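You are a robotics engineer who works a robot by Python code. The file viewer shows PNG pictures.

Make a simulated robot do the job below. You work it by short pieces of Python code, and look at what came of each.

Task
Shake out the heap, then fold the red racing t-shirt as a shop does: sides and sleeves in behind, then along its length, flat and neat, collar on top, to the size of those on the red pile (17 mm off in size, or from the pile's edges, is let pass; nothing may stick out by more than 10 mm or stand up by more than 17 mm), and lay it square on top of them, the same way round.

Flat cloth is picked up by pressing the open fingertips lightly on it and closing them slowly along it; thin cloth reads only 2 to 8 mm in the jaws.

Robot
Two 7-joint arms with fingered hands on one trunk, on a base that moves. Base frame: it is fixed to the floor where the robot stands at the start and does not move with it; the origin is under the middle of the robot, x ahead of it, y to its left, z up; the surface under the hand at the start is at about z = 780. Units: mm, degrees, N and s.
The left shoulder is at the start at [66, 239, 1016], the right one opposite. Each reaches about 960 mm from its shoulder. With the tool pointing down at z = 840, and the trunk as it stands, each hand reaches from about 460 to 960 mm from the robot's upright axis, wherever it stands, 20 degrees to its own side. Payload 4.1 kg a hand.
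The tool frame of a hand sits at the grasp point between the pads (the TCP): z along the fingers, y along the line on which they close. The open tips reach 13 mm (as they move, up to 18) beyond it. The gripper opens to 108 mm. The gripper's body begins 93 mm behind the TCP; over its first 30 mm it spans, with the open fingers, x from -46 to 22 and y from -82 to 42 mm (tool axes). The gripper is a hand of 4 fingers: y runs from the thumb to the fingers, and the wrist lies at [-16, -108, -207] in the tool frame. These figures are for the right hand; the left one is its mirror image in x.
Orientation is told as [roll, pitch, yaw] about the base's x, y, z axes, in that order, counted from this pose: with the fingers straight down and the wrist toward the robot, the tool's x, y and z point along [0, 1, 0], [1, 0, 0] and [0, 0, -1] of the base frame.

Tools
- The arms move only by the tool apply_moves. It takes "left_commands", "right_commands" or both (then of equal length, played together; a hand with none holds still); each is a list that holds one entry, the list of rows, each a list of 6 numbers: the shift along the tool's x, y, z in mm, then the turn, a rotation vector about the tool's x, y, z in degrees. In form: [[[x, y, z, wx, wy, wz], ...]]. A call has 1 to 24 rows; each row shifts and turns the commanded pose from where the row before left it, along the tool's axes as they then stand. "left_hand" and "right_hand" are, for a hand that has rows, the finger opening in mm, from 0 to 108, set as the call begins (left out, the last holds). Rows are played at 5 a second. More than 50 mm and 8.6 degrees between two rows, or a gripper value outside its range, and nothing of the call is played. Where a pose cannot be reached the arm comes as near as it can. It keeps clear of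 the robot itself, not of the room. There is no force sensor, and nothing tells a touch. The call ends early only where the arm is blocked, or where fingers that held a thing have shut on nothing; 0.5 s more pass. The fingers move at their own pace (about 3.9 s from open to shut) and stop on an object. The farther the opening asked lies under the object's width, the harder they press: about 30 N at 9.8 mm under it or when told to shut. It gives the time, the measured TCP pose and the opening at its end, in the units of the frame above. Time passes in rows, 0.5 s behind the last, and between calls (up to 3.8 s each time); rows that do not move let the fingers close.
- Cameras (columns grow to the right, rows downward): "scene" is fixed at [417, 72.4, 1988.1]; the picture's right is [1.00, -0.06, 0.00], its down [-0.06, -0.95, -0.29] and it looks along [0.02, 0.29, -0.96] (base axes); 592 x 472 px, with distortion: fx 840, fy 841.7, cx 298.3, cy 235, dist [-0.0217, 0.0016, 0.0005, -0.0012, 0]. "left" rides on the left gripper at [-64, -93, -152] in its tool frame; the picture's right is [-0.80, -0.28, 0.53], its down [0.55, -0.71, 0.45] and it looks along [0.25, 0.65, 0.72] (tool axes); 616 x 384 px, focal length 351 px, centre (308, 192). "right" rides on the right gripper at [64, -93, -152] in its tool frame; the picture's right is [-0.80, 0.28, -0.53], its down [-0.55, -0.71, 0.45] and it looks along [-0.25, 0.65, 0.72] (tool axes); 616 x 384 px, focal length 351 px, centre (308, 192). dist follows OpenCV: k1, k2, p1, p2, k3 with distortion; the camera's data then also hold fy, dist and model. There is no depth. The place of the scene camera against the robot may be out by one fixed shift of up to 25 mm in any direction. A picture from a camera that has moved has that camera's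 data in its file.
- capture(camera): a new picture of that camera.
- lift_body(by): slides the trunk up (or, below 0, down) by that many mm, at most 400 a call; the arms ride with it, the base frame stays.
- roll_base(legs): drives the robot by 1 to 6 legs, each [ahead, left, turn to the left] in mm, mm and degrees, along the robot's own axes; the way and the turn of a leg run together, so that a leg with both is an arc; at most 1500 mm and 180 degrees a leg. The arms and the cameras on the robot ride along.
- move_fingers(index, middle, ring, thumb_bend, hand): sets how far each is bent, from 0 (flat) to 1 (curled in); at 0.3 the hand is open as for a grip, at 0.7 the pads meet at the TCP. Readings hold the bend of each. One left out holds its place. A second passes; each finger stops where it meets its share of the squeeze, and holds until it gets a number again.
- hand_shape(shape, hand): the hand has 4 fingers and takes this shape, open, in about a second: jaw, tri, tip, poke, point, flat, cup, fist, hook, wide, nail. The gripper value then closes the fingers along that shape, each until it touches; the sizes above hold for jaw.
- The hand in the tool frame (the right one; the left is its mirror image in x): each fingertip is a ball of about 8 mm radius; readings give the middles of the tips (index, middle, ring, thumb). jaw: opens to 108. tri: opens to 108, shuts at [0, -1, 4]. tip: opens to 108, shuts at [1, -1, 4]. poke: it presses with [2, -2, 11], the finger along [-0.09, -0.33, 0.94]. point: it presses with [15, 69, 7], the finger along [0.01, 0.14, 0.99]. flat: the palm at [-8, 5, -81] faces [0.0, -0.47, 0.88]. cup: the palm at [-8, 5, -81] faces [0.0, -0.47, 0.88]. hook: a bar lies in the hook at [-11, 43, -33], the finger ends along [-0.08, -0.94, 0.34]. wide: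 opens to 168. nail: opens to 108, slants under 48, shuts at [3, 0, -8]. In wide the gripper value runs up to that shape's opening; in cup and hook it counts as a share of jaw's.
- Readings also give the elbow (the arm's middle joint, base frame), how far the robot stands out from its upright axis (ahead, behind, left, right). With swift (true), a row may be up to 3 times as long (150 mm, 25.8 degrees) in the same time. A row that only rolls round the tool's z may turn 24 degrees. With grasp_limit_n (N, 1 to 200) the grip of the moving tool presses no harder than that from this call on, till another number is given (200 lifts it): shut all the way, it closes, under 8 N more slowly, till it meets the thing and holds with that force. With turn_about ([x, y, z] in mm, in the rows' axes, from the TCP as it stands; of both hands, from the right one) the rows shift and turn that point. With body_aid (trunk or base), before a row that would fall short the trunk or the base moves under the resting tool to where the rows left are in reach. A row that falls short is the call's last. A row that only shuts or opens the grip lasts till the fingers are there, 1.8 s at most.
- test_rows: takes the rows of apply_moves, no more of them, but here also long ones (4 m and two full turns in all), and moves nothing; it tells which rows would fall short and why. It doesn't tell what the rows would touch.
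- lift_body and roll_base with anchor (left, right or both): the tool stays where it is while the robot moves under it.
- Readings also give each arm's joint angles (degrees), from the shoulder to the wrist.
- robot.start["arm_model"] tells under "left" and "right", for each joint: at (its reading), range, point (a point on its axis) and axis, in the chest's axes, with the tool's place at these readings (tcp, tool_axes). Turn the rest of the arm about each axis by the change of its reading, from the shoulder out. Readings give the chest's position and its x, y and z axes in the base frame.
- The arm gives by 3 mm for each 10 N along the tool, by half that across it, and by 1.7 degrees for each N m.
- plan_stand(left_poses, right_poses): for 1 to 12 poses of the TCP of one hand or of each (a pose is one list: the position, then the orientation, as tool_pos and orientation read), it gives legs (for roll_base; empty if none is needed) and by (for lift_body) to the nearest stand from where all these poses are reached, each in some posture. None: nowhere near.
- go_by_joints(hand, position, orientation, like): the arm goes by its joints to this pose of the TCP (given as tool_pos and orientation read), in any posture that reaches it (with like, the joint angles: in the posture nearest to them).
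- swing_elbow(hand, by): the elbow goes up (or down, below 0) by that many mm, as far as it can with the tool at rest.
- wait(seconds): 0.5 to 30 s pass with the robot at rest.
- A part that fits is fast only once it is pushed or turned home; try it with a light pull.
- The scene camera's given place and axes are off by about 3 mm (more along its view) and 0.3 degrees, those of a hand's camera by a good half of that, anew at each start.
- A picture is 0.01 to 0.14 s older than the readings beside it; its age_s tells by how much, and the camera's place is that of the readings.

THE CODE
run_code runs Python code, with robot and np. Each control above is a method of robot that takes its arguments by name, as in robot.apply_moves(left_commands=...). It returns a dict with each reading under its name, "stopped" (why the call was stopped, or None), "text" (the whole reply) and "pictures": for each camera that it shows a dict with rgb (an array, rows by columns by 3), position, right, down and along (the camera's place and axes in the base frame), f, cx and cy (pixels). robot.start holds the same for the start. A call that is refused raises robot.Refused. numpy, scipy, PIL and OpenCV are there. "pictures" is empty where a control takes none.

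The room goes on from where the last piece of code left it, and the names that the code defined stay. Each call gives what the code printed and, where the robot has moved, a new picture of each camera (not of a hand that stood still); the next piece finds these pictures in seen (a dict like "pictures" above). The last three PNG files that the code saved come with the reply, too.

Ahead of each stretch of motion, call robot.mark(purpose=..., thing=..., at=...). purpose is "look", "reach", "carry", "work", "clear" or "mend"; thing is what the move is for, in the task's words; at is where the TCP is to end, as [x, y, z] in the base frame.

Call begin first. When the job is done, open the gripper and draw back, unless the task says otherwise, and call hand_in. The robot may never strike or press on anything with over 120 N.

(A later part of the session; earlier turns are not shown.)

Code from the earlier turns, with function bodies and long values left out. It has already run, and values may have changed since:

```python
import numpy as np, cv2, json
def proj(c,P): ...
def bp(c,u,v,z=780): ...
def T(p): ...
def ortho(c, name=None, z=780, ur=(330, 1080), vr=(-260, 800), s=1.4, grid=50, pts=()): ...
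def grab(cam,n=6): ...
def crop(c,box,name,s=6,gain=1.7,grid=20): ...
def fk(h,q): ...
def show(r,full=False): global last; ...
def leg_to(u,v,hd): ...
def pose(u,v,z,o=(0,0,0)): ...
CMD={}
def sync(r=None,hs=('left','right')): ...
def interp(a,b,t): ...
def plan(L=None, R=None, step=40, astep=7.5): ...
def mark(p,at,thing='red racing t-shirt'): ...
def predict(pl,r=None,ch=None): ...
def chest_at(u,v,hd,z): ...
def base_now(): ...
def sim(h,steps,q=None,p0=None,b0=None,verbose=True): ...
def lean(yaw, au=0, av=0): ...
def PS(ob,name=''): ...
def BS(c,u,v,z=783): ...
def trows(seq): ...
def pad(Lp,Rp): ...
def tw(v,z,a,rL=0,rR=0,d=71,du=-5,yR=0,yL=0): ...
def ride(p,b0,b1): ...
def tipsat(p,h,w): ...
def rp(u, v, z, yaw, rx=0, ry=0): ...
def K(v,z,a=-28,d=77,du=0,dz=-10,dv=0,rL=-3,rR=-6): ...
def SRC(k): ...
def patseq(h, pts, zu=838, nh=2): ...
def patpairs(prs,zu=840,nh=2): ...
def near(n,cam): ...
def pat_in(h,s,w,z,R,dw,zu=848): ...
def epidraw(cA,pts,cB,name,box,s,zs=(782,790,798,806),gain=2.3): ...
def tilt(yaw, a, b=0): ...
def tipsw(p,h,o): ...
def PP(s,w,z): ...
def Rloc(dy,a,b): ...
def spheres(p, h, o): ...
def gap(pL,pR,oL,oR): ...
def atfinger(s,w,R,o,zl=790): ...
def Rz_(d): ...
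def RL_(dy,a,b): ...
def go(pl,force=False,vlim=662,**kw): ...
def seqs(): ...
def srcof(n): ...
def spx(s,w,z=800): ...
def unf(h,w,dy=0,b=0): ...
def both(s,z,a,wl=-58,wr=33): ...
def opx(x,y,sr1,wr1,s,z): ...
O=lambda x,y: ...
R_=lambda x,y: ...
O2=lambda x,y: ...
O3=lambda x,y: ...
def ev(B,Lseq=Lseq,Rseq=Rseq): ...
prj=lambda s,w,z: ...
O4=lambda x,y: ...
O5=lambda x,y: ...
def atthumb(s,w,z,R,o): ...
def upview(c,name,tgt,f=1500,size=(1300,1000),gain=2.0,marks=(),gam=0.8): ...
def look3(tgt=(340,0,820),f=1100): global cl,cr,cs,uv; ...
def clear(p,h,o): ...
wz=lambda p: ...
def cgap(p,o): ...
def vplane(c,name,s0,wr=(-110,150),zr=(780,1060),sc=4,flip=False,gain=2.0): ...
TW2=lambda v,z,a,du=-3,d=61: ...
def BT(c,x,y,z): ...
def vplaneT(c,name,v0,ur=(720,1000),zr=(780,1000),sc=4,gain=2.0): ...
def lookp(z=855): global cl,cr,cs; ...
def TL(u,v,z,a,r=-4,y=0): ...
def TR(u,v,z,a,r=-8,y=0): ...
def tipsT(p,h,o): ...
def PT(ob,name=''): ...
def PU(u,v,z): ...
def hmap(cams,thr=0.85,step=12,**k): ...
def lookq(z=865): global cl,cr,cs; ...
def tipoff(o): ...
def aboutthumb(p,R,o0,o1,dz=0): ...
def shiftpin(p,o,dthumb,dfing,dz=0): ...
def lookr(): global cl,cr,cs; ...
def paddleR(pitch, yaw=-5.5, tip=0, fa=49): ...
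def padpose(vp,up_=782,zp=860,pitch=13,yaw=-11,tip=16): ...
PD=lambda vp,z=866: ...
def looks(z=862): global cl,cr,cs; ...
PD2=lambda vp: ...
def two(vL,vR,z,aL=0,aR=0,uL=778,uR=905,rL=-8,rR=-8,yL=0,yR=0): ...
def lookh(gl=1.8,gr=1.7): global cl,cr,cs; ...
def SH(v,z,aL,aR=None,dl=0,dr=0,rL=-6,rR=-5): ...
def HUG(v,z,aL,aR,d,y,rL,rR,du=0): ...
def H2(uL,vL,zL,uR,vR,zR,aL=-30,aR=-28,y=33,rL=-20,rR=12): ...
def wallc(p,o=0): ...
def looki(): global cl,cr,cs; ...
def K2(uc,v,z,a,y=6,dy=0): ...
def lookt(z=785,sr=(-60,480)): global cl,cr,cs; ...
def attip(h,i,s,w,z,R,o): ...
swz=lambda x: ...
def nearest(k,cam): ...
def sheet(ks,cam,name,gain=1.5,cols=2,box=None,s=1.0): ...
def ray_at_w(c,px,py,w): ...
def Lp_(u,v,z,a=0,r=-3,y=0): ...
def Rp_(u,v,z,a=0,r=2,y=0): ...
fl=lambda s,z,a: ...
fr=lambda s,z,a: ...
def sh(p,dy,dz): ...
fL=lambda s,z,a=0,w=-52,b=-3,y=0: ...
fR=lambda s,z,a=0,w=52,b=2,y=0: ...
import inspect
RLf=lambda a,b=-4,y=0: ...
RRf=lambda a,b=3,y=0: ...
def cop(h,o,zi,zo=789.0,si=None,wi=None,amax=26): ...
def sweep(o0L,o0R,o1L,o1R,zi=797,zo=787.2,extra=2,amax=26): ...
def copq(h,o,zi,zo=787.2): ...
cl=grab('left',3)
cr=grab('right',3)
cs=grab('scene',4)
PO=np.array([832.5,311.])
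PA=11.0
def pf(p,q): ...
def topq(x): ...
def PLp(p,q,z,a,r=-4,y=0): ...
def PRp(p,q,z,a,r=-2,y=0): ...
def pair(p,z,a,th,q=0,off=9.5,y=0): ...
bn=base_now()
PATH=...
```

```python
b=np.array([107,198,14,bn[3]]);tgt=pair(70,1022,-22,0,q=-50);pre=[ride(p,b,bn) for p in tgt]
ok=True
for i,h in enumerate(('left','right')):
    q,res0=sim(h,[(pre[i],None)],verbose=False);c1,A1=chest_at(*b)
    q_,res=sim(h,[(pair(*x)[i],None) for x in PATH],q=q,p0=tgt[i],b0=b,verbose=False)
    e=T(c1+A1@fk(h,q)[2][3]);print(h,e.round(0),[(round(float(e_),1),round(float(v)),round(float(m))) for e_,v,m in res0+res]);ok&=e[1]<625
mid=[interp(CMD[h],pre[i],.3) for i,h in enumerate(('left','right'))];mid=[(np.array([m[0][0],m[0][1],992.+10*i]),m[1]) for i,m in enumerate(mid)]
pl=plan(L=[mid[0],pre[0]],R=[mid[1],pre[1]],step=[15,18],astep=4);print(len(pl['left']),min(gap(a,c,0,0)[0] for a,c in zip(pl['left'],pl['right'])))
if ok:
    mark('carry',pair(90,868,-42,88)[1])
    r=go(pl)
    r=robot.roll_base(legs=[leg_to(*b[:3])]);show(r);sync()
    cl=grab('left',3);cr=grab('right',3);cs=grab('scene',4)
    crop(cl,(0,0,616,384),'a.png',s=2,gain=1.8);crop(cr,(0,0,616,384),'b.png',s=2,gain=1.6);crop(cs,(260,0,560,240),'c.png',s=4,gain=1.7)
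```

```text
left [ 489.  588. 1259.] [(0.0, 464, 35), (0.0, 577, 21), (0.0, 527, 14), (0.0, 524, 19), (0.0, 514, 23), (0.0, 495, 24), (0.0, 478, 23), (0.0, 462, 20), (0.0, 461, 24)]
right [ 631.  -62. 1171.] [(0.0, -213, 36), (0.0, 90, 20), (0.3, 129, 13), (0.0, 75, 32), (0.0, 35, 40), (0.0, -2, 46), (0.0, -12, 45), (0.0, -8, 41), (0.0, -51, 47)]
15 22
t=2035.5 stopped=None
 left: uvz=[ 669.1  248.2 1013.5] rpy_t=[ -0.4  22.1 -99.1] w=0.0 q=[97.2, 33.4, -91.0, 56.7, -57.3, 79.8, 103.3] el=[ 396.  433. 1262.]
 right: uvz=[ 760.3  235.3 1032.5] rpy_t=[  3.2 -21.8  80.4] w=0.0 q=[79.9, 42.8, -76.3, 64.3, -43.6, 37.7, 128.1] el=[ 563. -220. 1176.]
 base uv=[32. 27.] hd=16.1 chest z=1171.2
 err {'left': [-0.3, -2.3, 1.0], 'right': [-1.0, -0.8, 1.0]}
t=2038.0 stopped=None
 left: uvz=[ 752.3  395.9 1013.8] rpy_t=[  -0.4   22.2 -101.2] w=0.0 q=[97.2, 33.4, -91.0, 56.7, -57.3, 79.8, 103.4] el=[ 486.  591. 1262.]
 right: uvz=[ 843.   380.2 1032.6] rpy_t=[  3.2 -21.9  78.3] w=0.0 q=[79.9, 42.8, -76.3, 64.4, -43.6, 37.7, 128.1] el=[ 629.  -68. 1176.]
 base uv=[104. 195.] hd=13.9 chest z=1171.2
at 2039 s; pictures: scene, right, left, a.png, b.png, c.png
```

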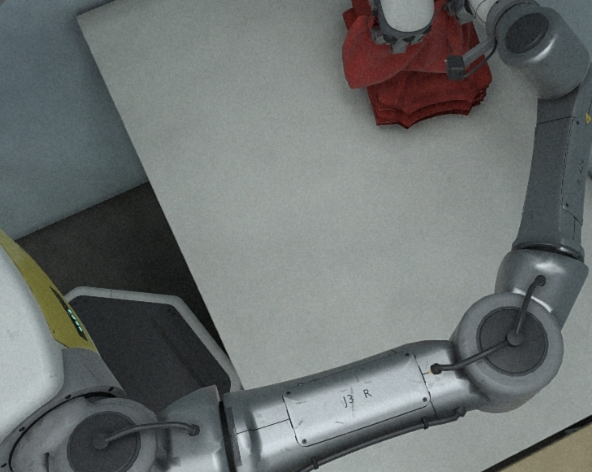

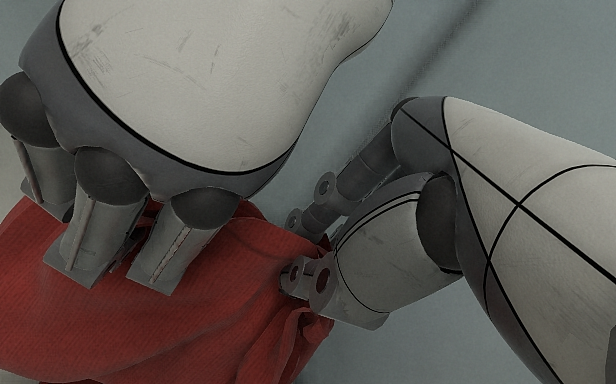

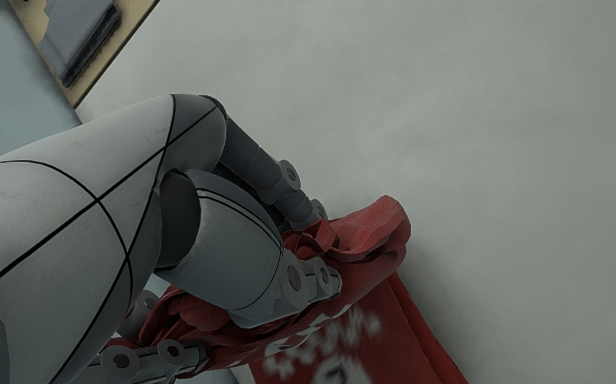

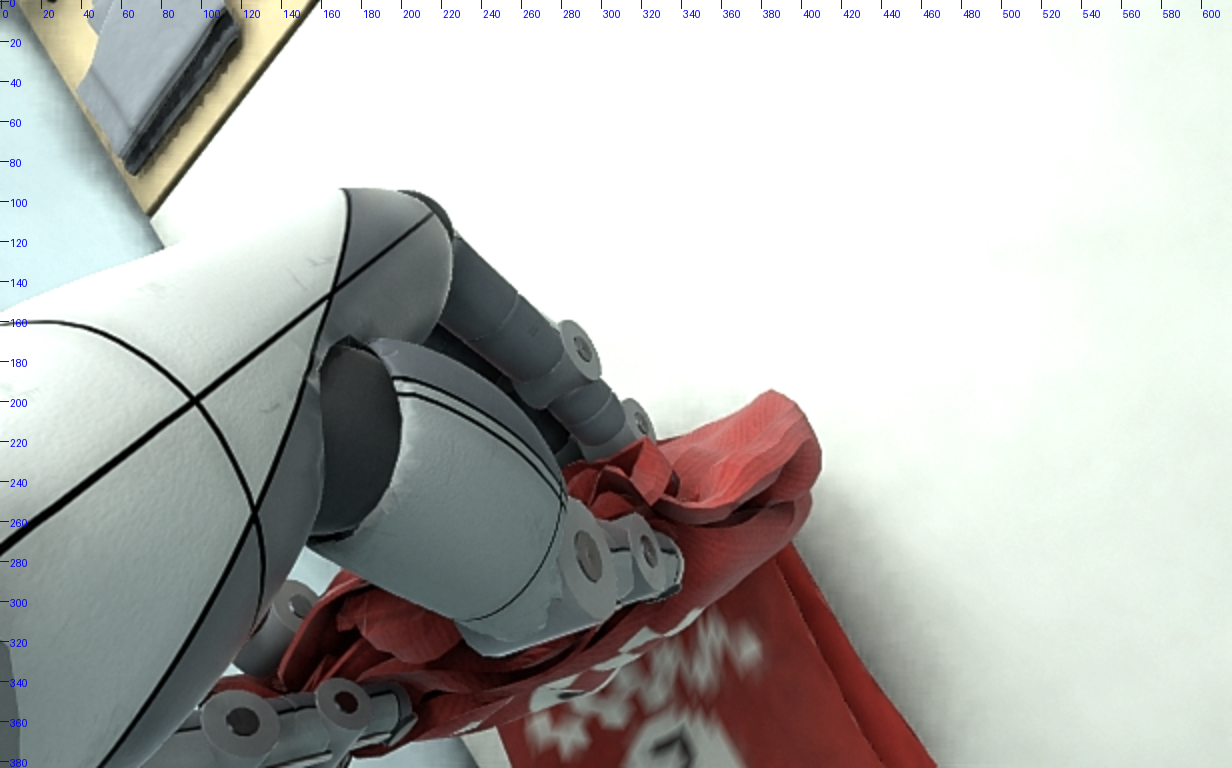

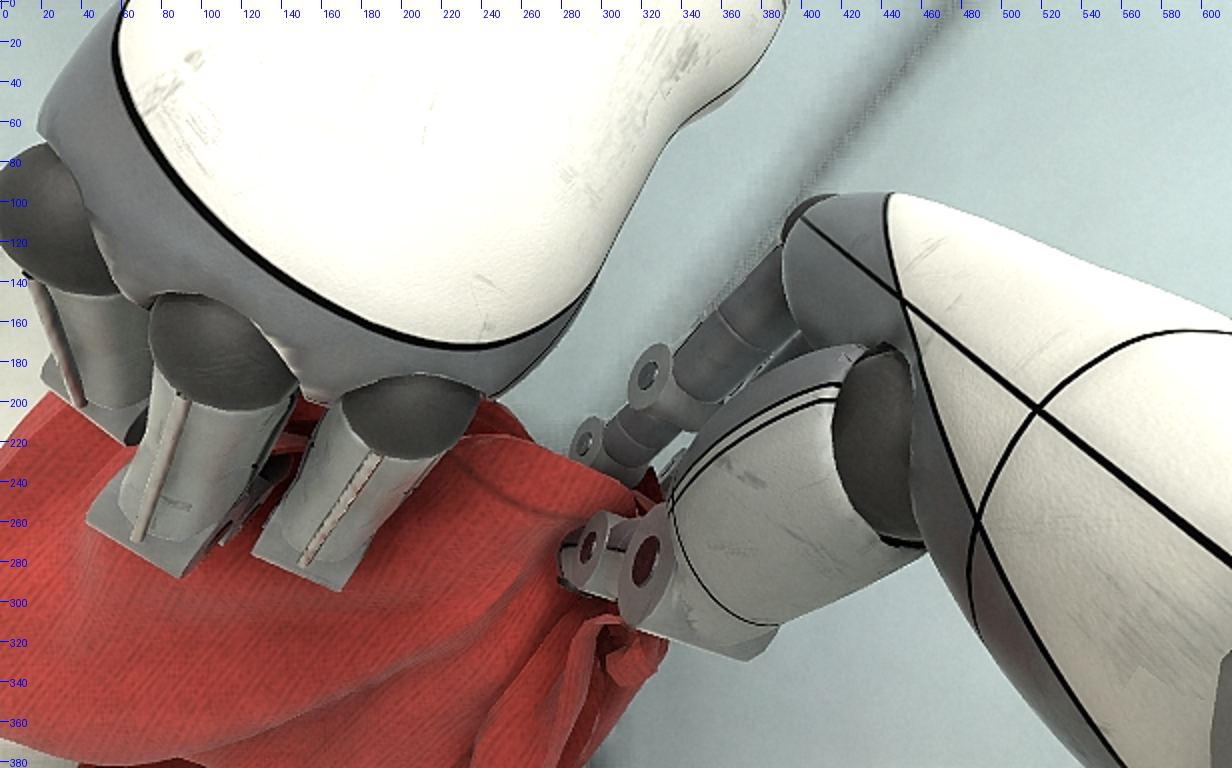

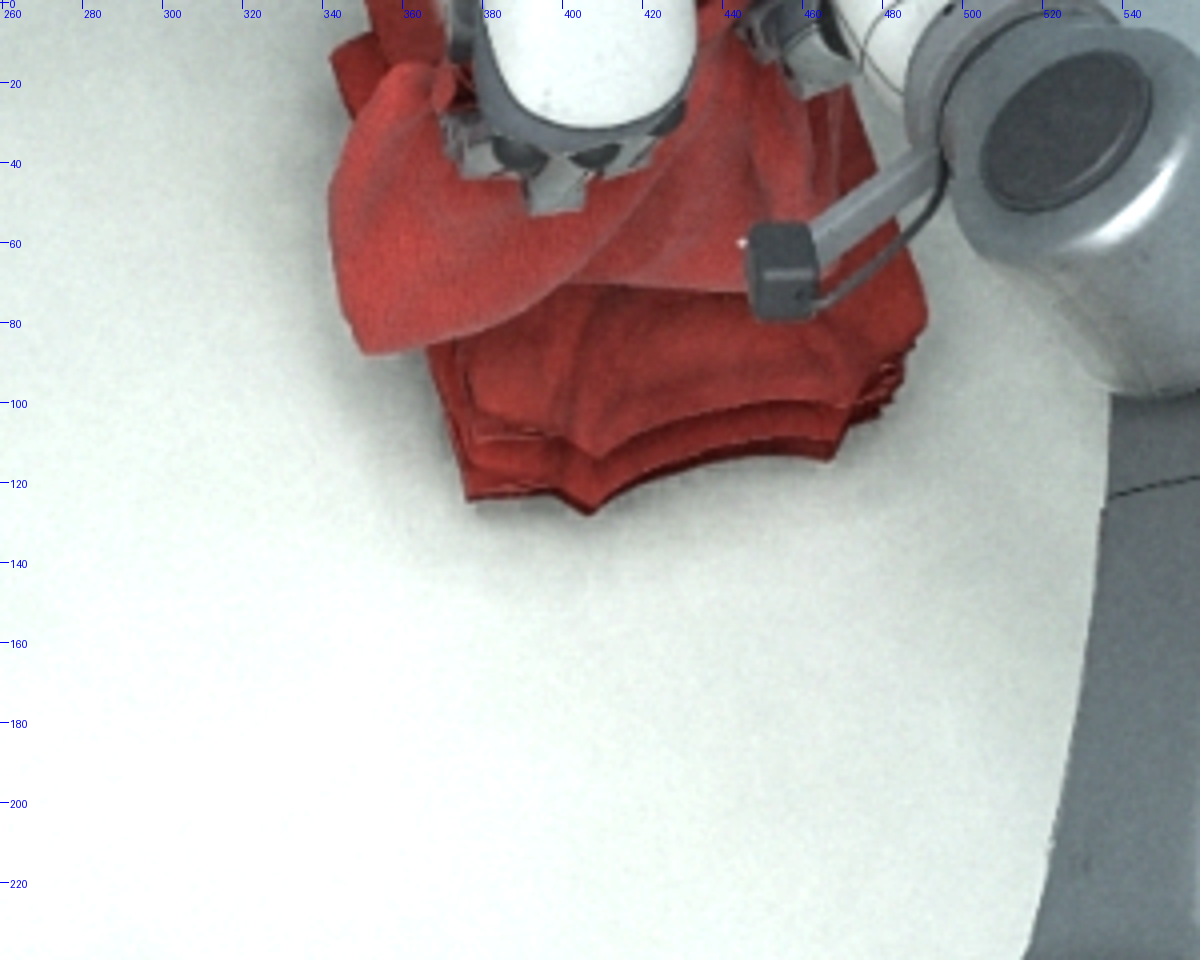

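```python
def tri_(obs):
    A=np.zeros((3,3));bb=np.zeros(3)
    for c,x,y in obs:
        o=np.array(c['position'],float);d=bp(c,x,y,800)-o;d/=np.linalg.norm(d);M=np.eye(3)-np.outer(d,d);A+=M;bb+=M@o
    X=np.linalg.solve(A,bb);return X,[np.round(proj(c,X[None])[0]-[x,y],1).tolist() for c,x,y in obs]
def PQ(obs,n=''):
    X,e=tri_(obs);print(n,topq(X),e);return X
def BQ(c,x,y,z): return topq(bp(c,x,y,z))[:2]
print(topq(CMD['left'][0]),topq(CMD['right'][0]))
PQ([(cl,385,194),(cs,351,88)],'near hem-side corner')
PQ([(cl,410,228),(cs,342,52)],'near side widest')
PQ([(cr,88,378),(cs,402,70)],'notch')
for z in (870,890,910,930,960): print(z,'scene far',BQ(cs,463,55,z),BQ(cs,467,30,z),BQ(cs,445,72,z),'right far edge',BQ(cr,298,382,z),BQ(cr,330,333,z),'left chest corner',BQ(cl,402,255,z),BQ(cl,300,335,z))
print('pile near edge (left cam)',[BQ(cl,*p,828) for p in [(390,282),(415,335),(440,380)]],'far',[BQ(cl,*p,838) for p in [(248,362),(256,382)]])
print('pile tips (scene)',BQ(cs,409,113,835),BQ(cs,470,101,835),BQ(cs,378,100,832),BQ(cs,491,80,835))
```

```text
[68.1, -94.9, 1013.8] [69.9, -2.9, 1032.6]
near hem-side corner [32.2, -136.8, 904.2] [[-0.8, 0.3], [0.1, -0.5]]
near side widest [70.1, -141.3, 944.4] [[-0.8, 0.3], [0.4, -0.8]]
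notch [26.6, -65.5, 937.0] [[-0.8, 1.1], [0.7, -1.2]]
870 scene far [58.7, 46.7] [97.6, 65.5] [38.4, 12.0] right far edge [124.6, 93.9] [197.1, 128.9] left chest corner [78.5, -118.6] [94.4, 2.8]
890 scene far [49.1, 39.7] [87.2, 58.2] [29.1, 5.6] right far edge [110.0, 82.6] [177.2, 115.0] left chest corner [79.6, -121.0] [94.6, -7.2]
910 scene far [39.4, 32.6] [76.9, 50.8] [19.8, -0.8] right far edge [95.4, 71.2] [157.3, 101.0] left chest corner [80.7, -123.5] [94.7, -17.3]
930 scene far [29.8, 25.6] [66.5, 43.5] [10.5, -7.2] right far edge [80.9, 59.8] [137.4, 87.1] left chest corner [81.9, -125.9] [94.9, -27.3]
960 scene far [15.3, 15.1] [51.0, 32.4] [-3.5, -16.8] right far edge [59.0, 42.7] [107.5, 66.1] left chest corner [83.6, -129.6] [95.1, -42.4]
pile near edge (left cam) [[92.5, -89.2], [144.8, -83.8], [186.8, -82.5]] far [[92.0, 88.9], [113.6, 89.2]]
pile tips (scene) [2.4, -50.1] [-1.4, 45.4] [36.0, -88.8] [24.3, 87.5]
at 2039 s; pictures: none, as the robot has not moved
```

```python
def pair(p,z,a,th,q=-3,off=9.5,y=0,rL=-4,rR=-1):
    t=np.radians(th);dp,dz=off*np.sin(t),-off*np.cos(t)
    return PLp(p+dp,q-45,z+dz,a,rL,y),PRp(p-dp,q+48,z-dz,a,rR,y)
for rL,rR,a0 in [(-4,-1,-28),(-8,-6,-30),(-10,-8,-34),(-8,-6,-38)]:
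    PATH=[(160,1012,a0+4,0),(236,990,a0,0),(238,962,a0,0),(205,958,a0,8),(170,945,a0-2,20),(135,922,-36,38),(105,895,-38,58),(80,866,-40,88)]
    P=[pair(*x,rL=rL,rR=rR) for x in PATH]
    print(rL,rR,a0,min(gap(*p,0,0)[0] for p in P))
    for i,h in enumerate(('left','right')):
        q_,res=sim(h,[(p[i],None) for p in P],verbose=False)
        print('  ',h,[(round(float(e_),1),round(float(v)),round(float(m))) for e_,v,m in res])
```

```text
-4 -1 -28 21
   left [(0.0, 571, 21), (3.5, 530, 0), (3.8, 531, 0), (0.0, 527, 3), (0.0, 515, 3), (0.0, 484, 1), (0.0, 464, 0), (0.0, 445, 0)]
   right [(0.0, 102, 16), (23.2, 154, 0), (26.5, 155, 0), (9.6, 141, 0), (0.0, 104, 9), (0.0, 54, 18), (0.0, 25, 20), (0.0, 8, 21)]
-8 -6 -30 21
   left [(0.0, 578, 31), (0.0, 562, 18), (0.0, 556, 18), (0.0, 560, 25), (0.0, 553, 30), (0.0, 533, 33), (0.0, 513, 33), (0.0, 491, 32)]
   right [(0.0, 64, 29), (11.3, 157, 0), (14.9, 158, 0), (0.0, 136, 4), (0.0, 89, 13), (0.0, 45, 19), (0.0, 17, 21), (0.0, 0, 22)]
-10 -8 -34 22
   left [(0.0, 577, 34), (0.0, 568, 26), (0.0, 568, 25), (0.0, 566, 31), (0.0, 554, 35), (0.0, 543, 37), (0.0, 523, 37), (0.0, 501, 36)]
   right [(0.0, 48, 34), (5.4, 157, 0), (9.4, 158, 0), (0.0, 128, 7), (0.0, 88, 12), (0.0, 56, 14), (0.0, 31, 15), (0.0, 14, 15)]
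-8 -6 -38 21
   left [(0.0, 567, 31), (0.0, 547, 21), (0.0, 546, 21), (0.0, 545, 26), (0.0, 533, 30), (0.0, 533, 33), (0.0, 513, 33), (0.0, 491, 32)]
   right [(0.0, 51, 32), (8.3, 155, 0), (12.8, 156, 0), (0.0, 132, 4), (0.0, 95, 9), (0.0, 71, 8), (0.0, 46, 9), (0.0, 30, 9)]
at 2039 s; pictures: none, as the robot has not moved
```

```python
bn=base_now();print(bn)
rL,rR,a0=-8,-6,-30
PATH=[(236,990,a0,0),(240,962,a0,0),(205,958,a0,8),(170,945,a0-2,20),(135,922,-36,38),(105,895,-38,58),(80,866,-40,88),(-30,868,-28,90)]
P=[pair(*x,rL=rL,rR=rR) for x in PATH]
for b in [(110,225,14),(110,215,18),(110,225,18),(110,235,16),(110,215,21)]:
    b=np.array(list(b)+[bn[3]],float);print(b)
    for i,h in enumerate(('left','right')):
        p0=ride(CMD[h],bn,b);q,_=sim(h,[(CMD[h],None)],verbose=False);c1,A1=chest_at(*b)
        q_,res=sim(h,[(p[i],None) for p in P],q=q,p0=p0,b0=b,verbose=False)
        print('  ',h,topq(p0[0]),T(c1+A1@fk(h,q)[2][3]).round(0),[(round(float(e_),1),round(float(v)),round(float(m))) for e_,v,m in res])
```

```text
[ 104.4607627   194.74919527   13.9        1171.2       ]
[ 110.   225.    14.  1171.2]
   left [99.8, -95.8, 1013.8] [ 493.  615. 1258.] [(0.0, 614, 25), (0.0, 589, 24), (0.0, 587, 30), (0.0, 575, 33), (0.0, 551, 35), (0.0, 528, 34), (0.0, 505, 32), (0.0, 500, 32)]
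   right [101.9, -3.8, 1032.6] [ 634.  -30. 1171.] [(0.3, 168, 12), (0.3, 174, 3), (0.3, 105, 28), (0.0, 50, 40), (0.0, 7, 47), (0.0, -20, 49), (0.0, -33, 49), (0.0, -72, 56)]
[ 110.   215.    18.  1171.2]
   left [130.9, -117.8, 1013.8] [ 465.  631. 1258.] [(0.1, 614, 4), (0.1, 518, 0), (0.0, 546, 17), (0.0, 542, 23), (0.0, 521, 25), (0.0, 500, 25), (0.0, 476, 23), (0.0, 473, 25)]
   right [139.3, -26.2, 1032.6] [ 651.   -3. 1171.] [(0.0, 145, 19), (0.0, 168, 12), (0.0, 93, 31), (0.0, 43, 41), (0.0, 4, 47), (0.0, -21, 49), (0.0, -34, 49), (0.0, -72, 55)]
[ 110.   225.    18.  1171.2]
   left [140.7, -119.8, 1013.8] [ 465.  641. 1258.] [(0.0, 622, 7), (0.0, 534, 4), (0.0, 553, 17), (0.0, 546, 23), (0.0, 524, 25), (0.0, 503, 24), (0.0, 477, 21), (0.0, 474, 24)]
   right [149.2, -28.1, 1032.6] [ 651.    7. 1171.] [(0.0, 138, 23), (0.0, 155, 18), (0.0, 91, 33), (0.0, 43, 43), (0.0, 5, 48), (0.0, -19, 50), (0.0, -31, 49), (0.0, -69, 56)]
[ 110.   235.    16.  1171.2]
   left [130.3, -109.3, 1013.8] [ 479.  638. 1258.] [(0.0, 626, 19), (0.0, 577, 18), (0.0, 578, 25), (0.0, 566, 29), (0.0, 542, 30), (0.0, 519, 29), (0.0, 494, 26), (0.0, 489, 27)]
   right [135.5, -17.4, 1032.6] [ 643.   -2. 1171.] [(0.0, 150, 20), (0.0, 173, 12), (0.0, 100, 31), (0.0, 51, 41), (0.0, 12, 46), (0.0, -12, 48), (0.0, -23, 47), (0.0, -62, 54)]
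[ 110.   215.    21.  1171.2]
   left [160.4, -137.6, 1013.8] [ 442.  649. 1258.] [(8.0, 620, 0), (8.8, 538, 0), (1.7, 521, 0), (0.0, 510, 2), (0.0, 486, 1), (0.0, 466, 0), (0.0, 446, 0), (0.0, 441, 4)]
   right [173.6, -46.5, 1032.6] [ 662.   26. 1171.] [(0.0, 120, 29), (0.0, 134, 25), (0.0, 78, 38), (0.0, 32, 46), (0.0, -5, 51), (0.0, -29, 53), (0.0, -41, 53), (0.0, -78, 59)]
at 2039 s; pictures: none, as the robot has not moved
```

```python
mark('carry',P[-2][1])
r=robot.roll_base(legs=[leg_to(110,222,16)]);show(r);sync()
PP_=[pair(185,1010,-27,0,q=-20,rL=-7,rR=-4),pair(236,982,-30,0,rL=-8,rR=-6)]
trows(PP_)
pl=plan(L=[p[0] for p in PP_],R=[p[1] for p in PP_],step=[16,12],astep=3);predict(pl)
r=go(pl)
cl=grab('left',4);cr=grab('right',4);cs=grab('scene',4)
crop(cl,(0,0,616,384),'a.png',s=2,gain=1.8);crop(cr,(0,0,616,384),'b.png',s=2,gain=1.6);crop(cs,(280,0,540,180),'c.png',s=4.5,gain=1.7)
```

```text
t=2040.1 stopped=None
 left: uvz=[ 750.5  447.5 1013.4] rpy_t=[ -0.4  22.1 -99.1] w=0.0 q=[97.2, 33.4, -91.0, 56.7, -57.3, 79.8, 103.4] el=[ 477.  633. 1262.]
 right: uvz=[ 841.7  435.1 1032.2] rpy_t=[  3.2 -21.8  80.4] w=0.0 q=[79.9, 42.8, -76.3, 64.4, -43.6, 37.7, 128.1] el=[ 644.  -21. 1176.]
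 base uv=[111. 224.] hd=16.2 chest z=1171.2
every row is in reach
left fingertips at the last pose, as now bent (base frame): [[555.0, 816.0, 963.0], [573.0, 818.0, 963.0], [591.0, 822.0, 971.0], [560.0, 835.0, 975.0]]
right fingertips at the last pose, as now bent (base frame): [[642.0, 846.0, 990.0], [668.0, 851.0, 990.0], [682.0, 844.0, 992.0], [655.0, 832.0, 984.0]]
left q [ 93.  24. -96.  25. -60.  84.  79.] elbow [ 506.  582. 1215.] vmax 626.0 zmin 1215.0 err 0.0
right q [ 79.  15. -68.  20. -31.  44. 100.] elbow [ 622.  148. 1113.] vmax 148.0 zmin 1113.0 err 0.0
t=2045.0 stopped=None
 left: uvz=[829.7 551.4 972.7] rpy_t=[   2.3   30.7 -100.5] w=0.0 q=[93.7, 24.5, -95.9, 26.9, -60.9, 83.9, 80.5] el=[ 500.  588. 1220.]
 right: uvz=[924.1 534.4 991.6] rpy_t=[ -0.3 -30.5  79. ] w=0.0 q=[78.5, 16.1, -68.3, 22.0, -31.7, 43.1, 100.7] el=[ 621.  143. 1116.]
 base uv=[110. 224.] hd=16.2 chest z=1171.2
 err {'left': [-0.7, -0.4, 0.2], 'right': [2.4, 0.3, 0.1]}
at 2045 s; pictures: scene, right, left, a.png, b.png, c.png
```

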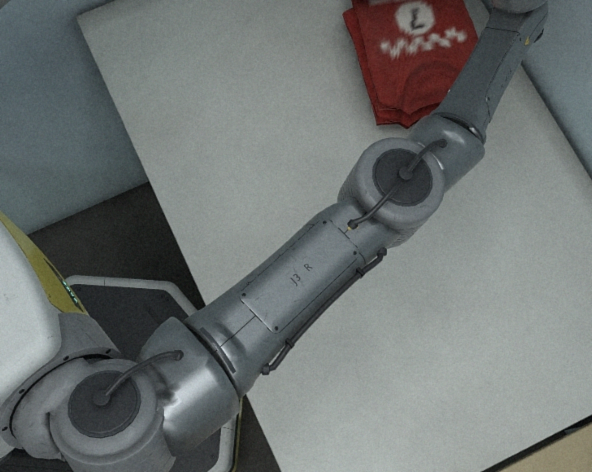

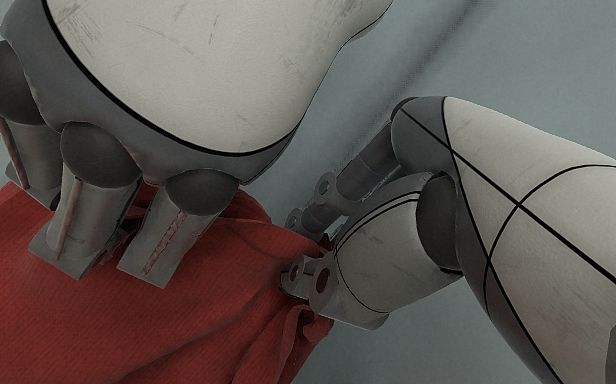

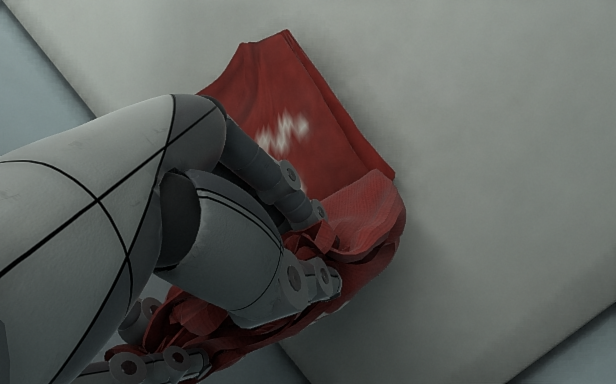

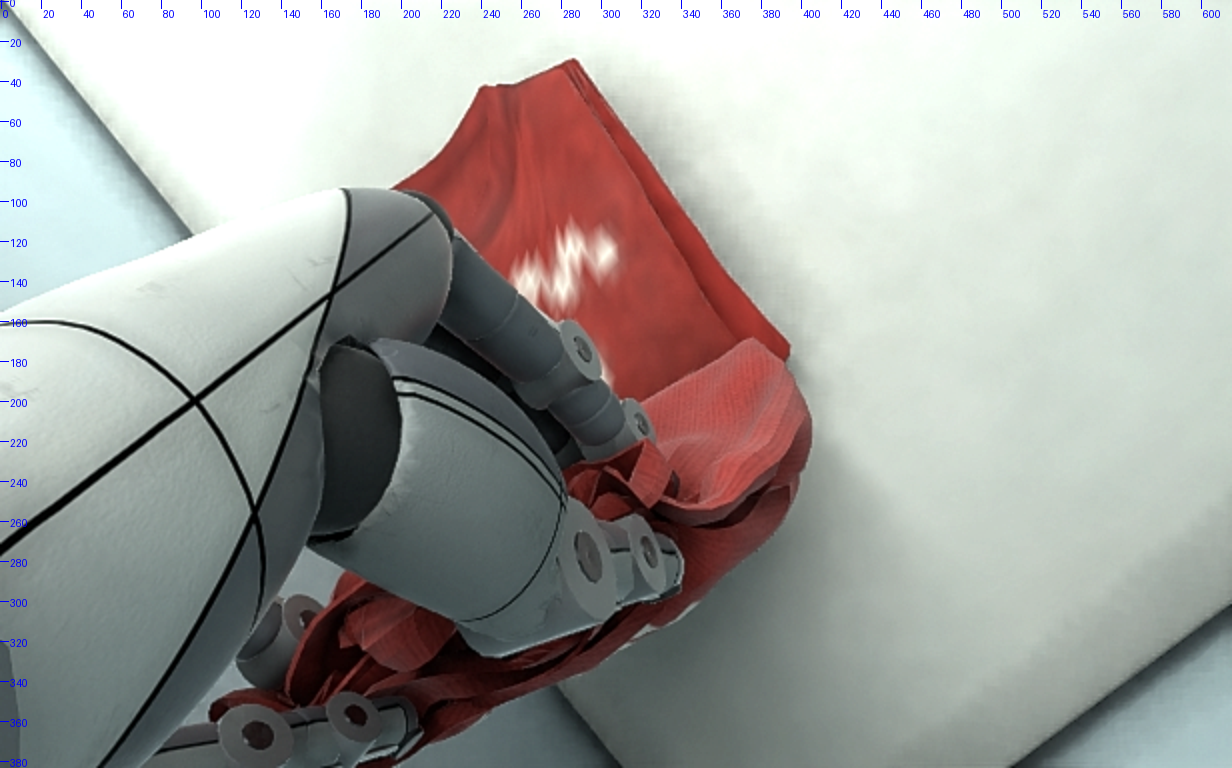

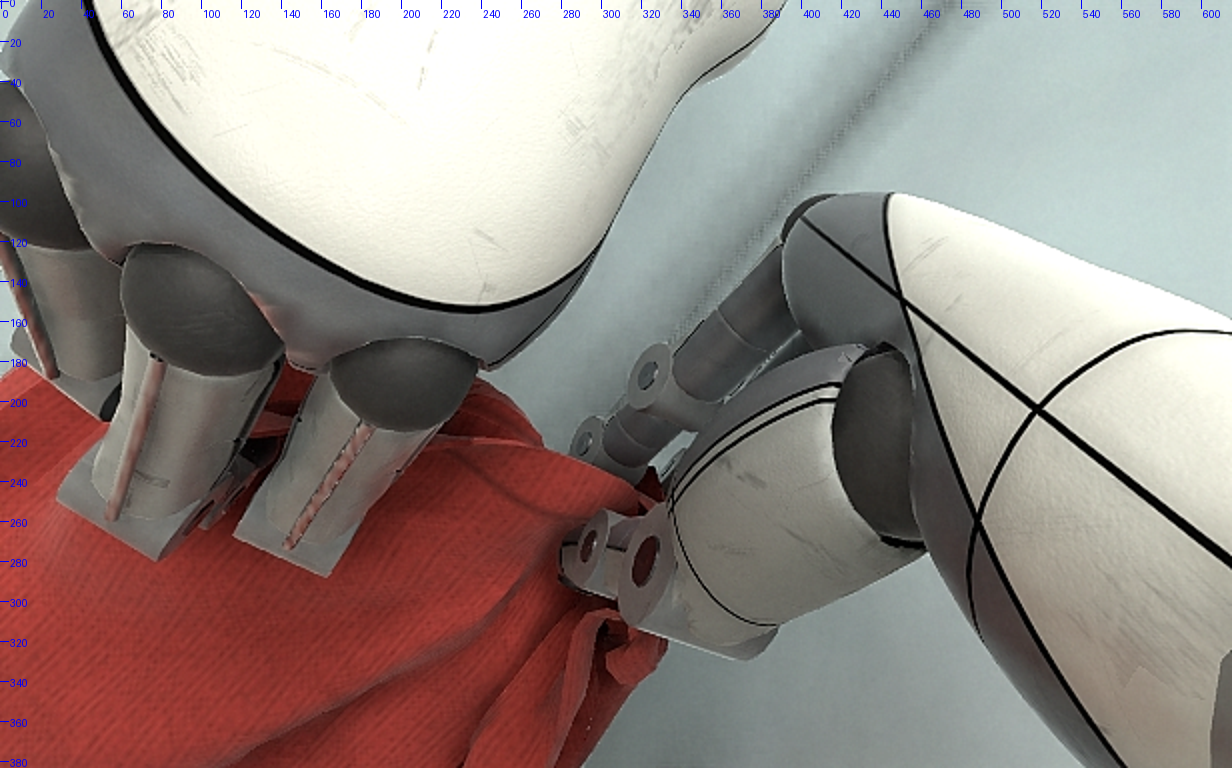

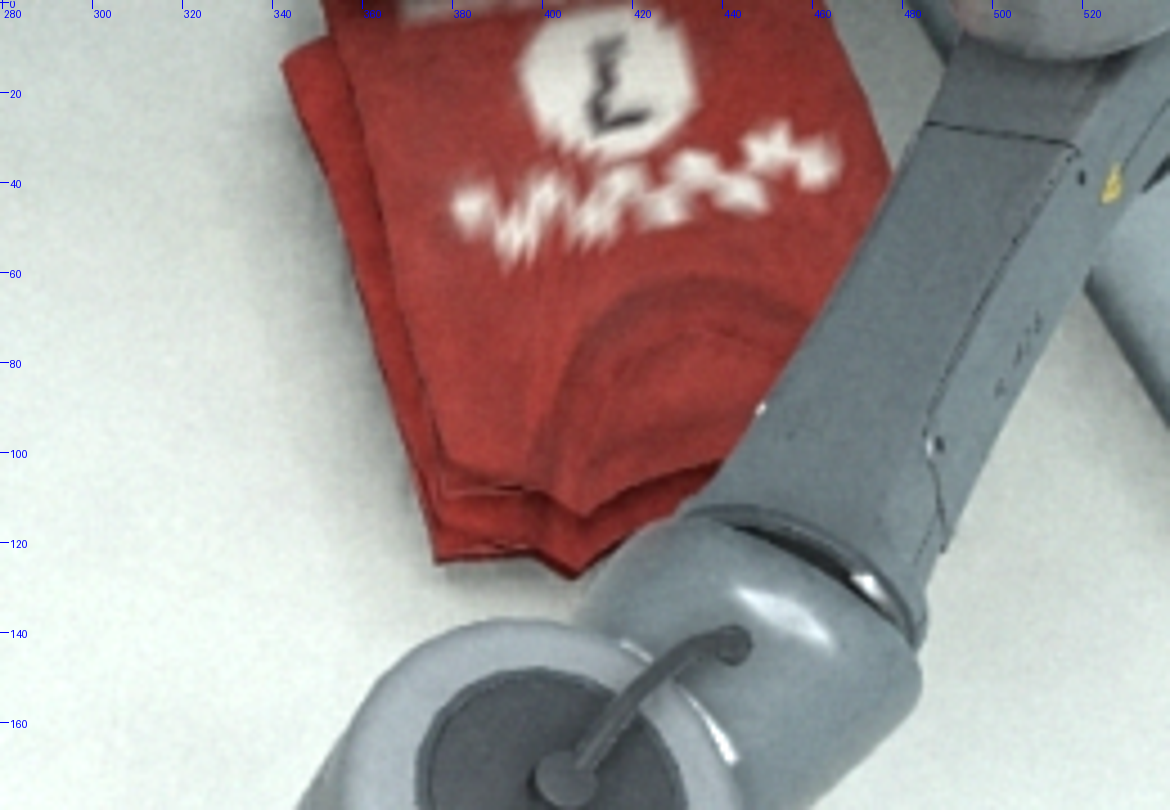

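```python
for z in (850,860,870): print(z,BQ(cl,376,168,z),BQ(cl,405,210,z+35),BQ(cl,325,200,z+10))
PQ([(cl,240,42),(cs,409,113)],'tip')
PQ([(cl,394,175),(cs,343,13)],'lower corner')
PQ([(cl,281,33),(cs,378,101)],'top shoulder corner')
PQ([(cl,300,125),(cs,384,46)],'print')
PQ([(cl,363,168),(cs,352,2)],'top near edge')
print([BQ(cl,*p,830) for p in [(283,38),(310,78),(335,122),(363,168)]])
print([BQ(cs,*p,830) for p in [(378,100),(369,68),(360,34),(352,2)]],[BQ(cs,*p,836) for p in [(462,2),(476,36)]])
```

```text
850 [193.9, -91.9] [236.5, -95.0] [193.0, -42.0]
860 [195.4, -92.8] [236.5, -95.9] [194.6, -44.6]
870 [196.9, -93.7] [236.6, -96.9] [196.2, -47.3]
tip [3.4, -49.3, 833.3] [[-0.0, 0.0], [0.2, -0.2]]
lower corner [203.6, -97.9, 816.3] [[-0.9, 0.3], [-0.4, -0.0]]
top shoulder corner [31.5, -89.9, 839.2] [[0.5, -0.3], [0.6, -0.3]]
print [117.9, -55.9, 840.8] [[0.2, -0.1], [0.3, -0.2]]
top near edge [190.4, -86.5, 865.0] [[2.1, -1.1], [1.6, -0.5]]
[[30.9, -87.3], [82.4, -87.0], [132.9, -83.0], [184.1, -80.4]]
[[36.9, -88.3], [92.4, -86.8], [152.8, -84.2], [210.9, -81.1]] [[164.6, 85.7], [101.7, 88.4]]
at 2045 s; pictures: none, as the robot has not moved
```

```python
PP_=[pair(*x,rL=-8,rR=-6) for x in [(244,972,-30,0),(243,960,-30,0),(210,956,-30,8),(175,944,-32,20)]]
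trows(PP_)
pl=plan(L=[p[0] for p in PP_],R=[p[1] for p in PP_],step=[6,5,9,10],astep=3);predict(pl)
r=go(pl)
def lookP(z=855):
    global cl,cr,cs
    cl=grab('left',4);cr=grab('right',4);cs=grab('scene',6)
    crop(cl,(120,40,500,384),'a.png',s=3,gain=2.0);crop(cr,(0,80,420,384),'b.png',s=2.6,gain=1.6);crop(cs,(310,0,520,150),'c.png',s=5.5,gain=1.7,grid=10)
lookP()
```

```text
every row is in reach
left fingertips at the last pose, as now bent (base frame): [[566.0, 759.0, 926.0], [584.0, 761.0, 925.0], [602.0, 765.0, 934.0], [571.0, 778.0, 938.0]]
right fingertips at the last pose, as now bent (base frame): [[655.0, 783.0, 952.0], [680.0, 788.0, 952.0], [695.0, 781.0, 953.0], [667.0, 771.0, 946.0]]
left q [ 93.  22. -97.  33. -63.  79.  89.] elbow [ 509.  571. 1207.] vmax 582.0 zmin 1200.0 err 0.0
right q [ 69.  27. -66.  42. -33.  37. 100.] elbow [ 634.   51. 1076.] vmax 188.0 zmin 1076.0 err 0.0
t=2048.8 stopped=None
 left: uvz=[818.5 494.7 935.2] rpy_t=[   2.2   32.9 -100.1] w=0.0 q=[93.2, 22.5, -96.9, 35.6, -63.7, 78.1, 90.4] el=[ 504.  577. 1212.]
 right: uvz=[909.8 470.9 953.2] rpy_t=[  0.  -32.2  78.9] w=0.0 q=[71.0, 29.5, -72.8, 44.9, -25.2, 33.8, 97.7] el=[ 634.   42. 1092.]
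 base uv=[110. 224.] hd=16.2 chest z=1171.7
 err {'left': [-0.9, -0.4, 0.1], 'right': [0.4, -0.2, 0.3]}
at 2049 s; pictures: scene, right, left, a.png, b.png, c.png
```

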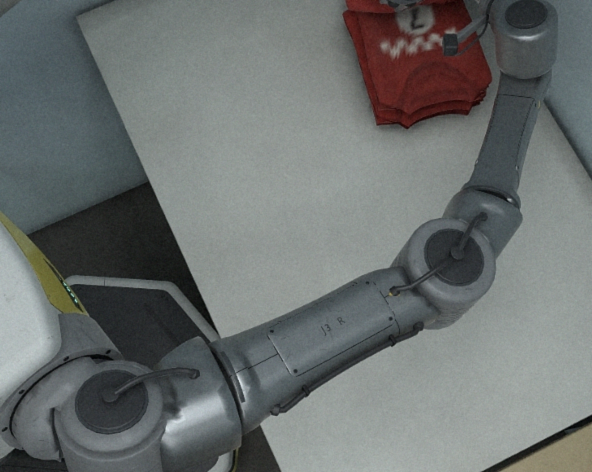

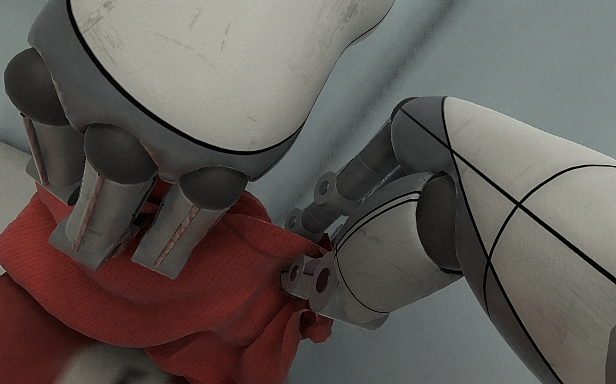

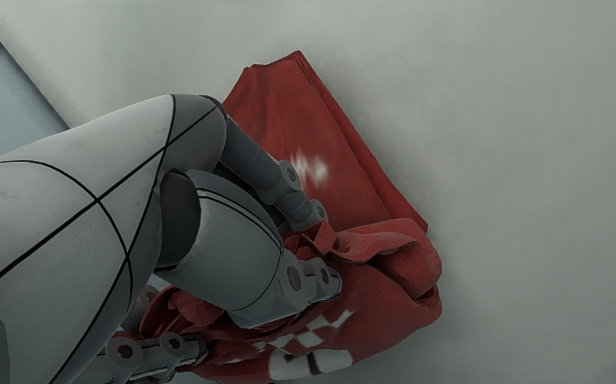

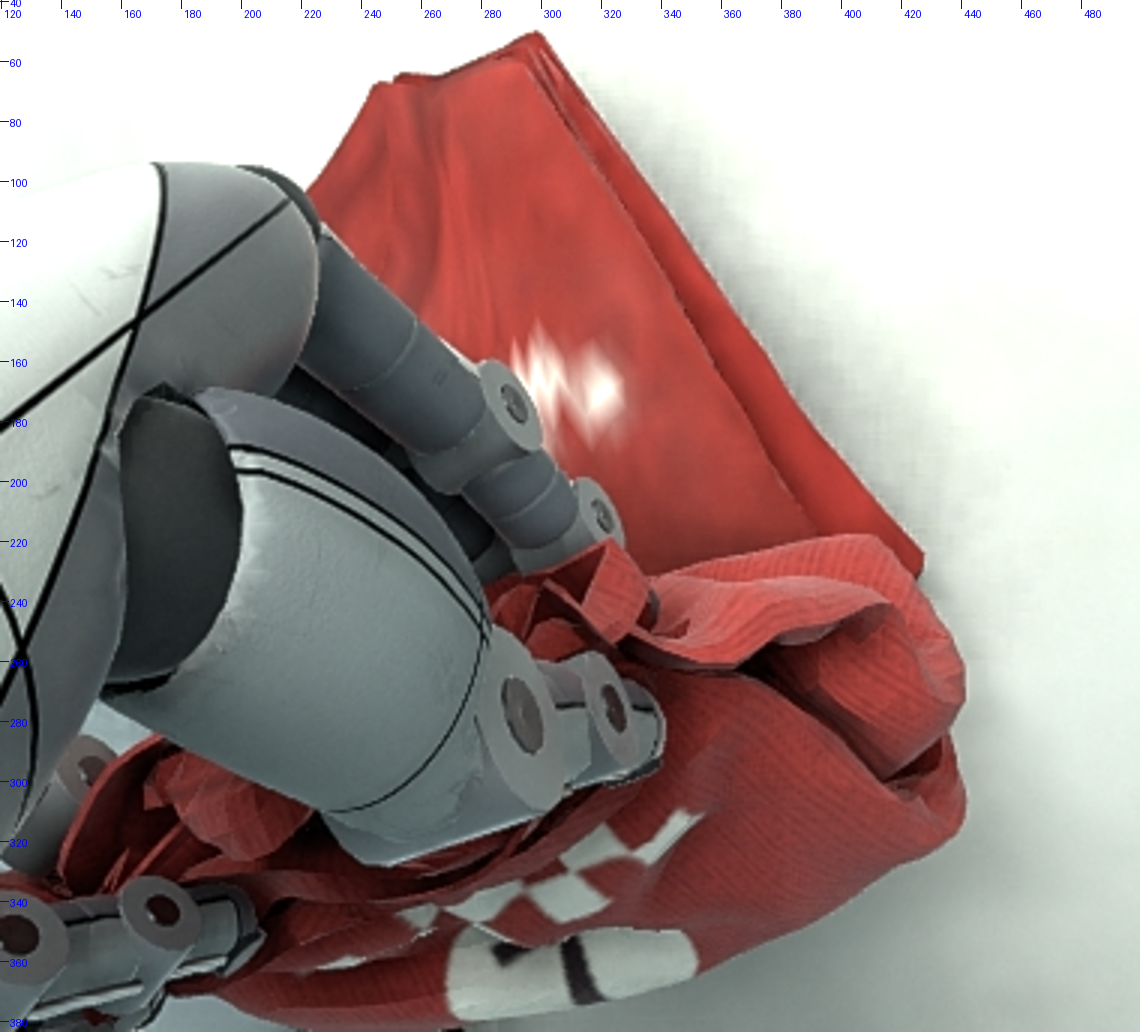

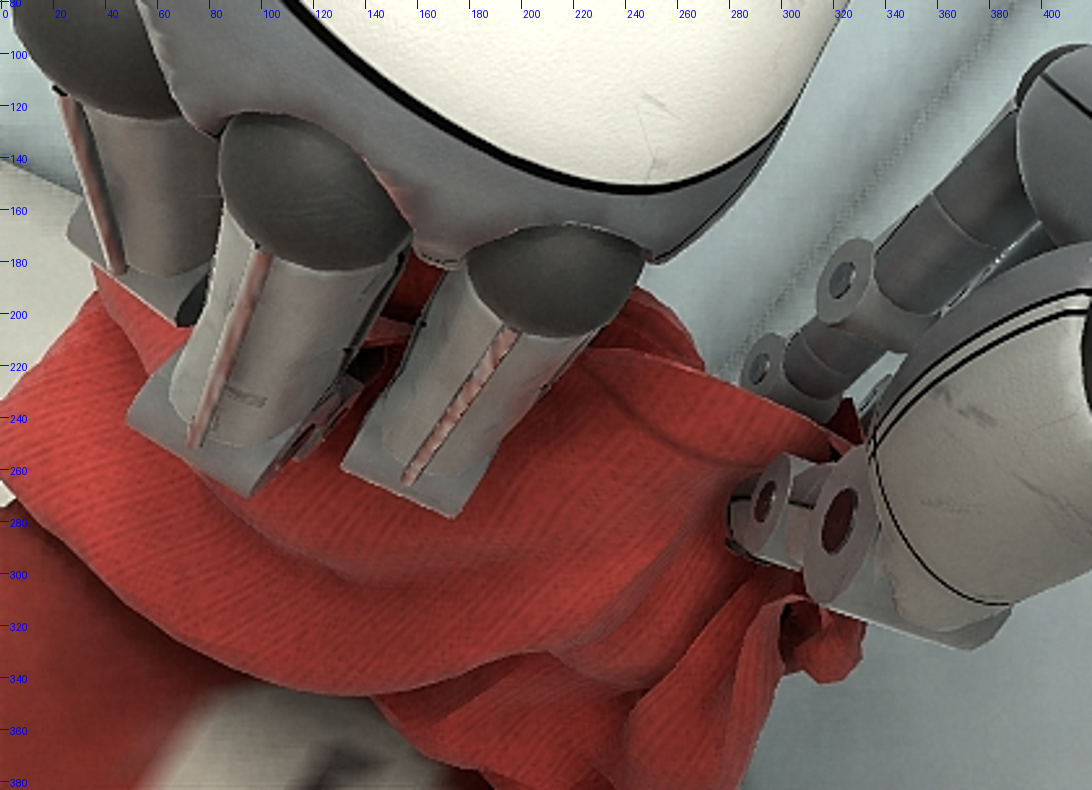

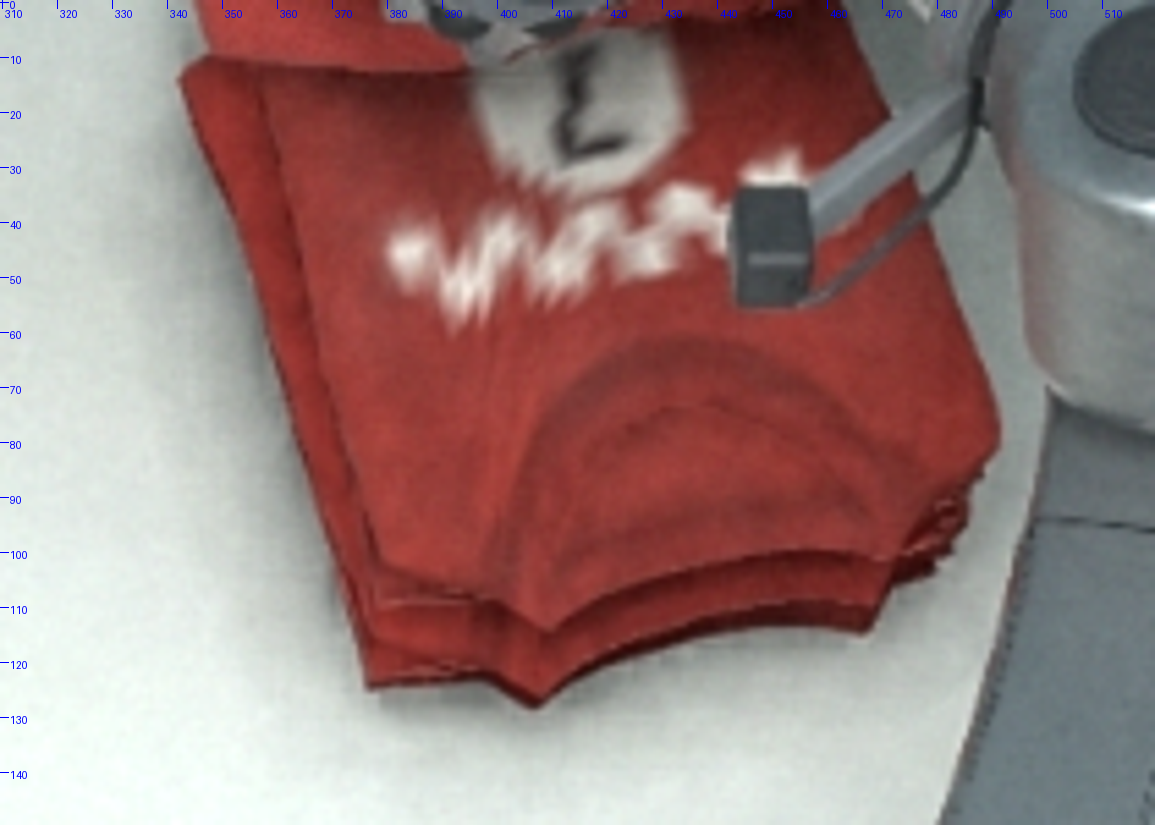

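```python
PQ([(cl,414,220),(cs,347,10)],'hem-side corner')
for z in (845,855,865,875): print(z,BQ(cl,441,312,z),BQ(cl,441,268,z),BQ(cl,395,342,z),BQ(cl,350,364,z),BQ(cl,300,383,z))
for z in (845,865,885): print(z,BQ(cr,283,380,z),BQ(cr,296,345,z),BQ(cr,140,347,z),BQ(cr,180,378,z))
```

```text
hem-side corner [190.7, -95.9, 844.8] [[-0.8, 0.3], [-0.1, -0.2]]
845 [255.4, -75.6] [229.1, -93.1] [259.4, -34.5] [258.8, 6.1] [254.4, 53.1]
855 [252.3, -77.3] [227.0, -94.1] [256.2, -37.7] [255.6, 1.4] [251.4, 46.6]
865 [249.3, -78.9] [224.9, -95.0] [252.9, -40.8] [252.4, -3.3] [248.3, 40.2]
875 [246.2, -80.5] [222.8, -96.0] [249.7, -44.0] [249.2, -8.0] [245.3, 33.7]
845 [208.4, 108.7] [250.2, 121.5] [180.8, 3.4] [173.3, 33.1]
865 [187.5, 95.0] [224.8, 106.4] [162.8, 0.9] [156.1, 27.5]
885 [166.5, 81.3] [199.4, 91.3] [144.8, -1.6] [138.9, 21.8]
at 2049 s; pictures: none, as the robot has not moved
```

```python
PP_=[pair(*x,rL=-7,rR=-5,q=-2) for x in [(138,944,-35,35),(106,922,-37,55)]]
pl=plan(L=[p[0] for p in PP_],R=[p[1] for p in PP_],step=[10,9],astep=3);predict(pl)
r=go(pl)
lookP()
for z in (850,860,870): print(z,[BQ(cl,*p,z) for p in [(441,312)]])
```

```text
left q [  94.   15. -100.   34.  -66.   78.   97.] elbow [ 519.  525. 1202.] vmax 565.0 zmin 1202.0 err 0.0
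right q [ 61.  37. -65.  54. -23.  35.  91.] elbow [ 622.  -29. 1048.] vmax 35.0 zmin 1048.0 err 0.0
t=2051.3 stopped=None
 left: uvz=[807.3 429.9 916.9] rpy_t=[   0.    37.6 -101.3] w=0.0 q=[94.8, 15.4, -99.4, 35.9, -66.3, 77.9, 98.3] el=[ 514.  530. 1207.]
 right: uvz=[896.6 396.6 927.9] rpy_t=[  2.4 -36.9  77.9] w=0.0 q=[60.8, 37.6, -65.4, 56.0, -23.7, 34.2, 91.5] el=[ 618.  -34. 1053.]
 base uv=[110. 224.] hd=16.2 chest z=1171.7
 err {'left': [-0.8, -1.8, 0.3], 'right': [0.2, -2.0, 0.5]}
850 [[191.0, -79.5]]
860 [[187.0, -80.9]]
870 [[183.0, -82.2]]
at 2052 s; pictures: scene, right, left, a.png, b.png, c.png
```

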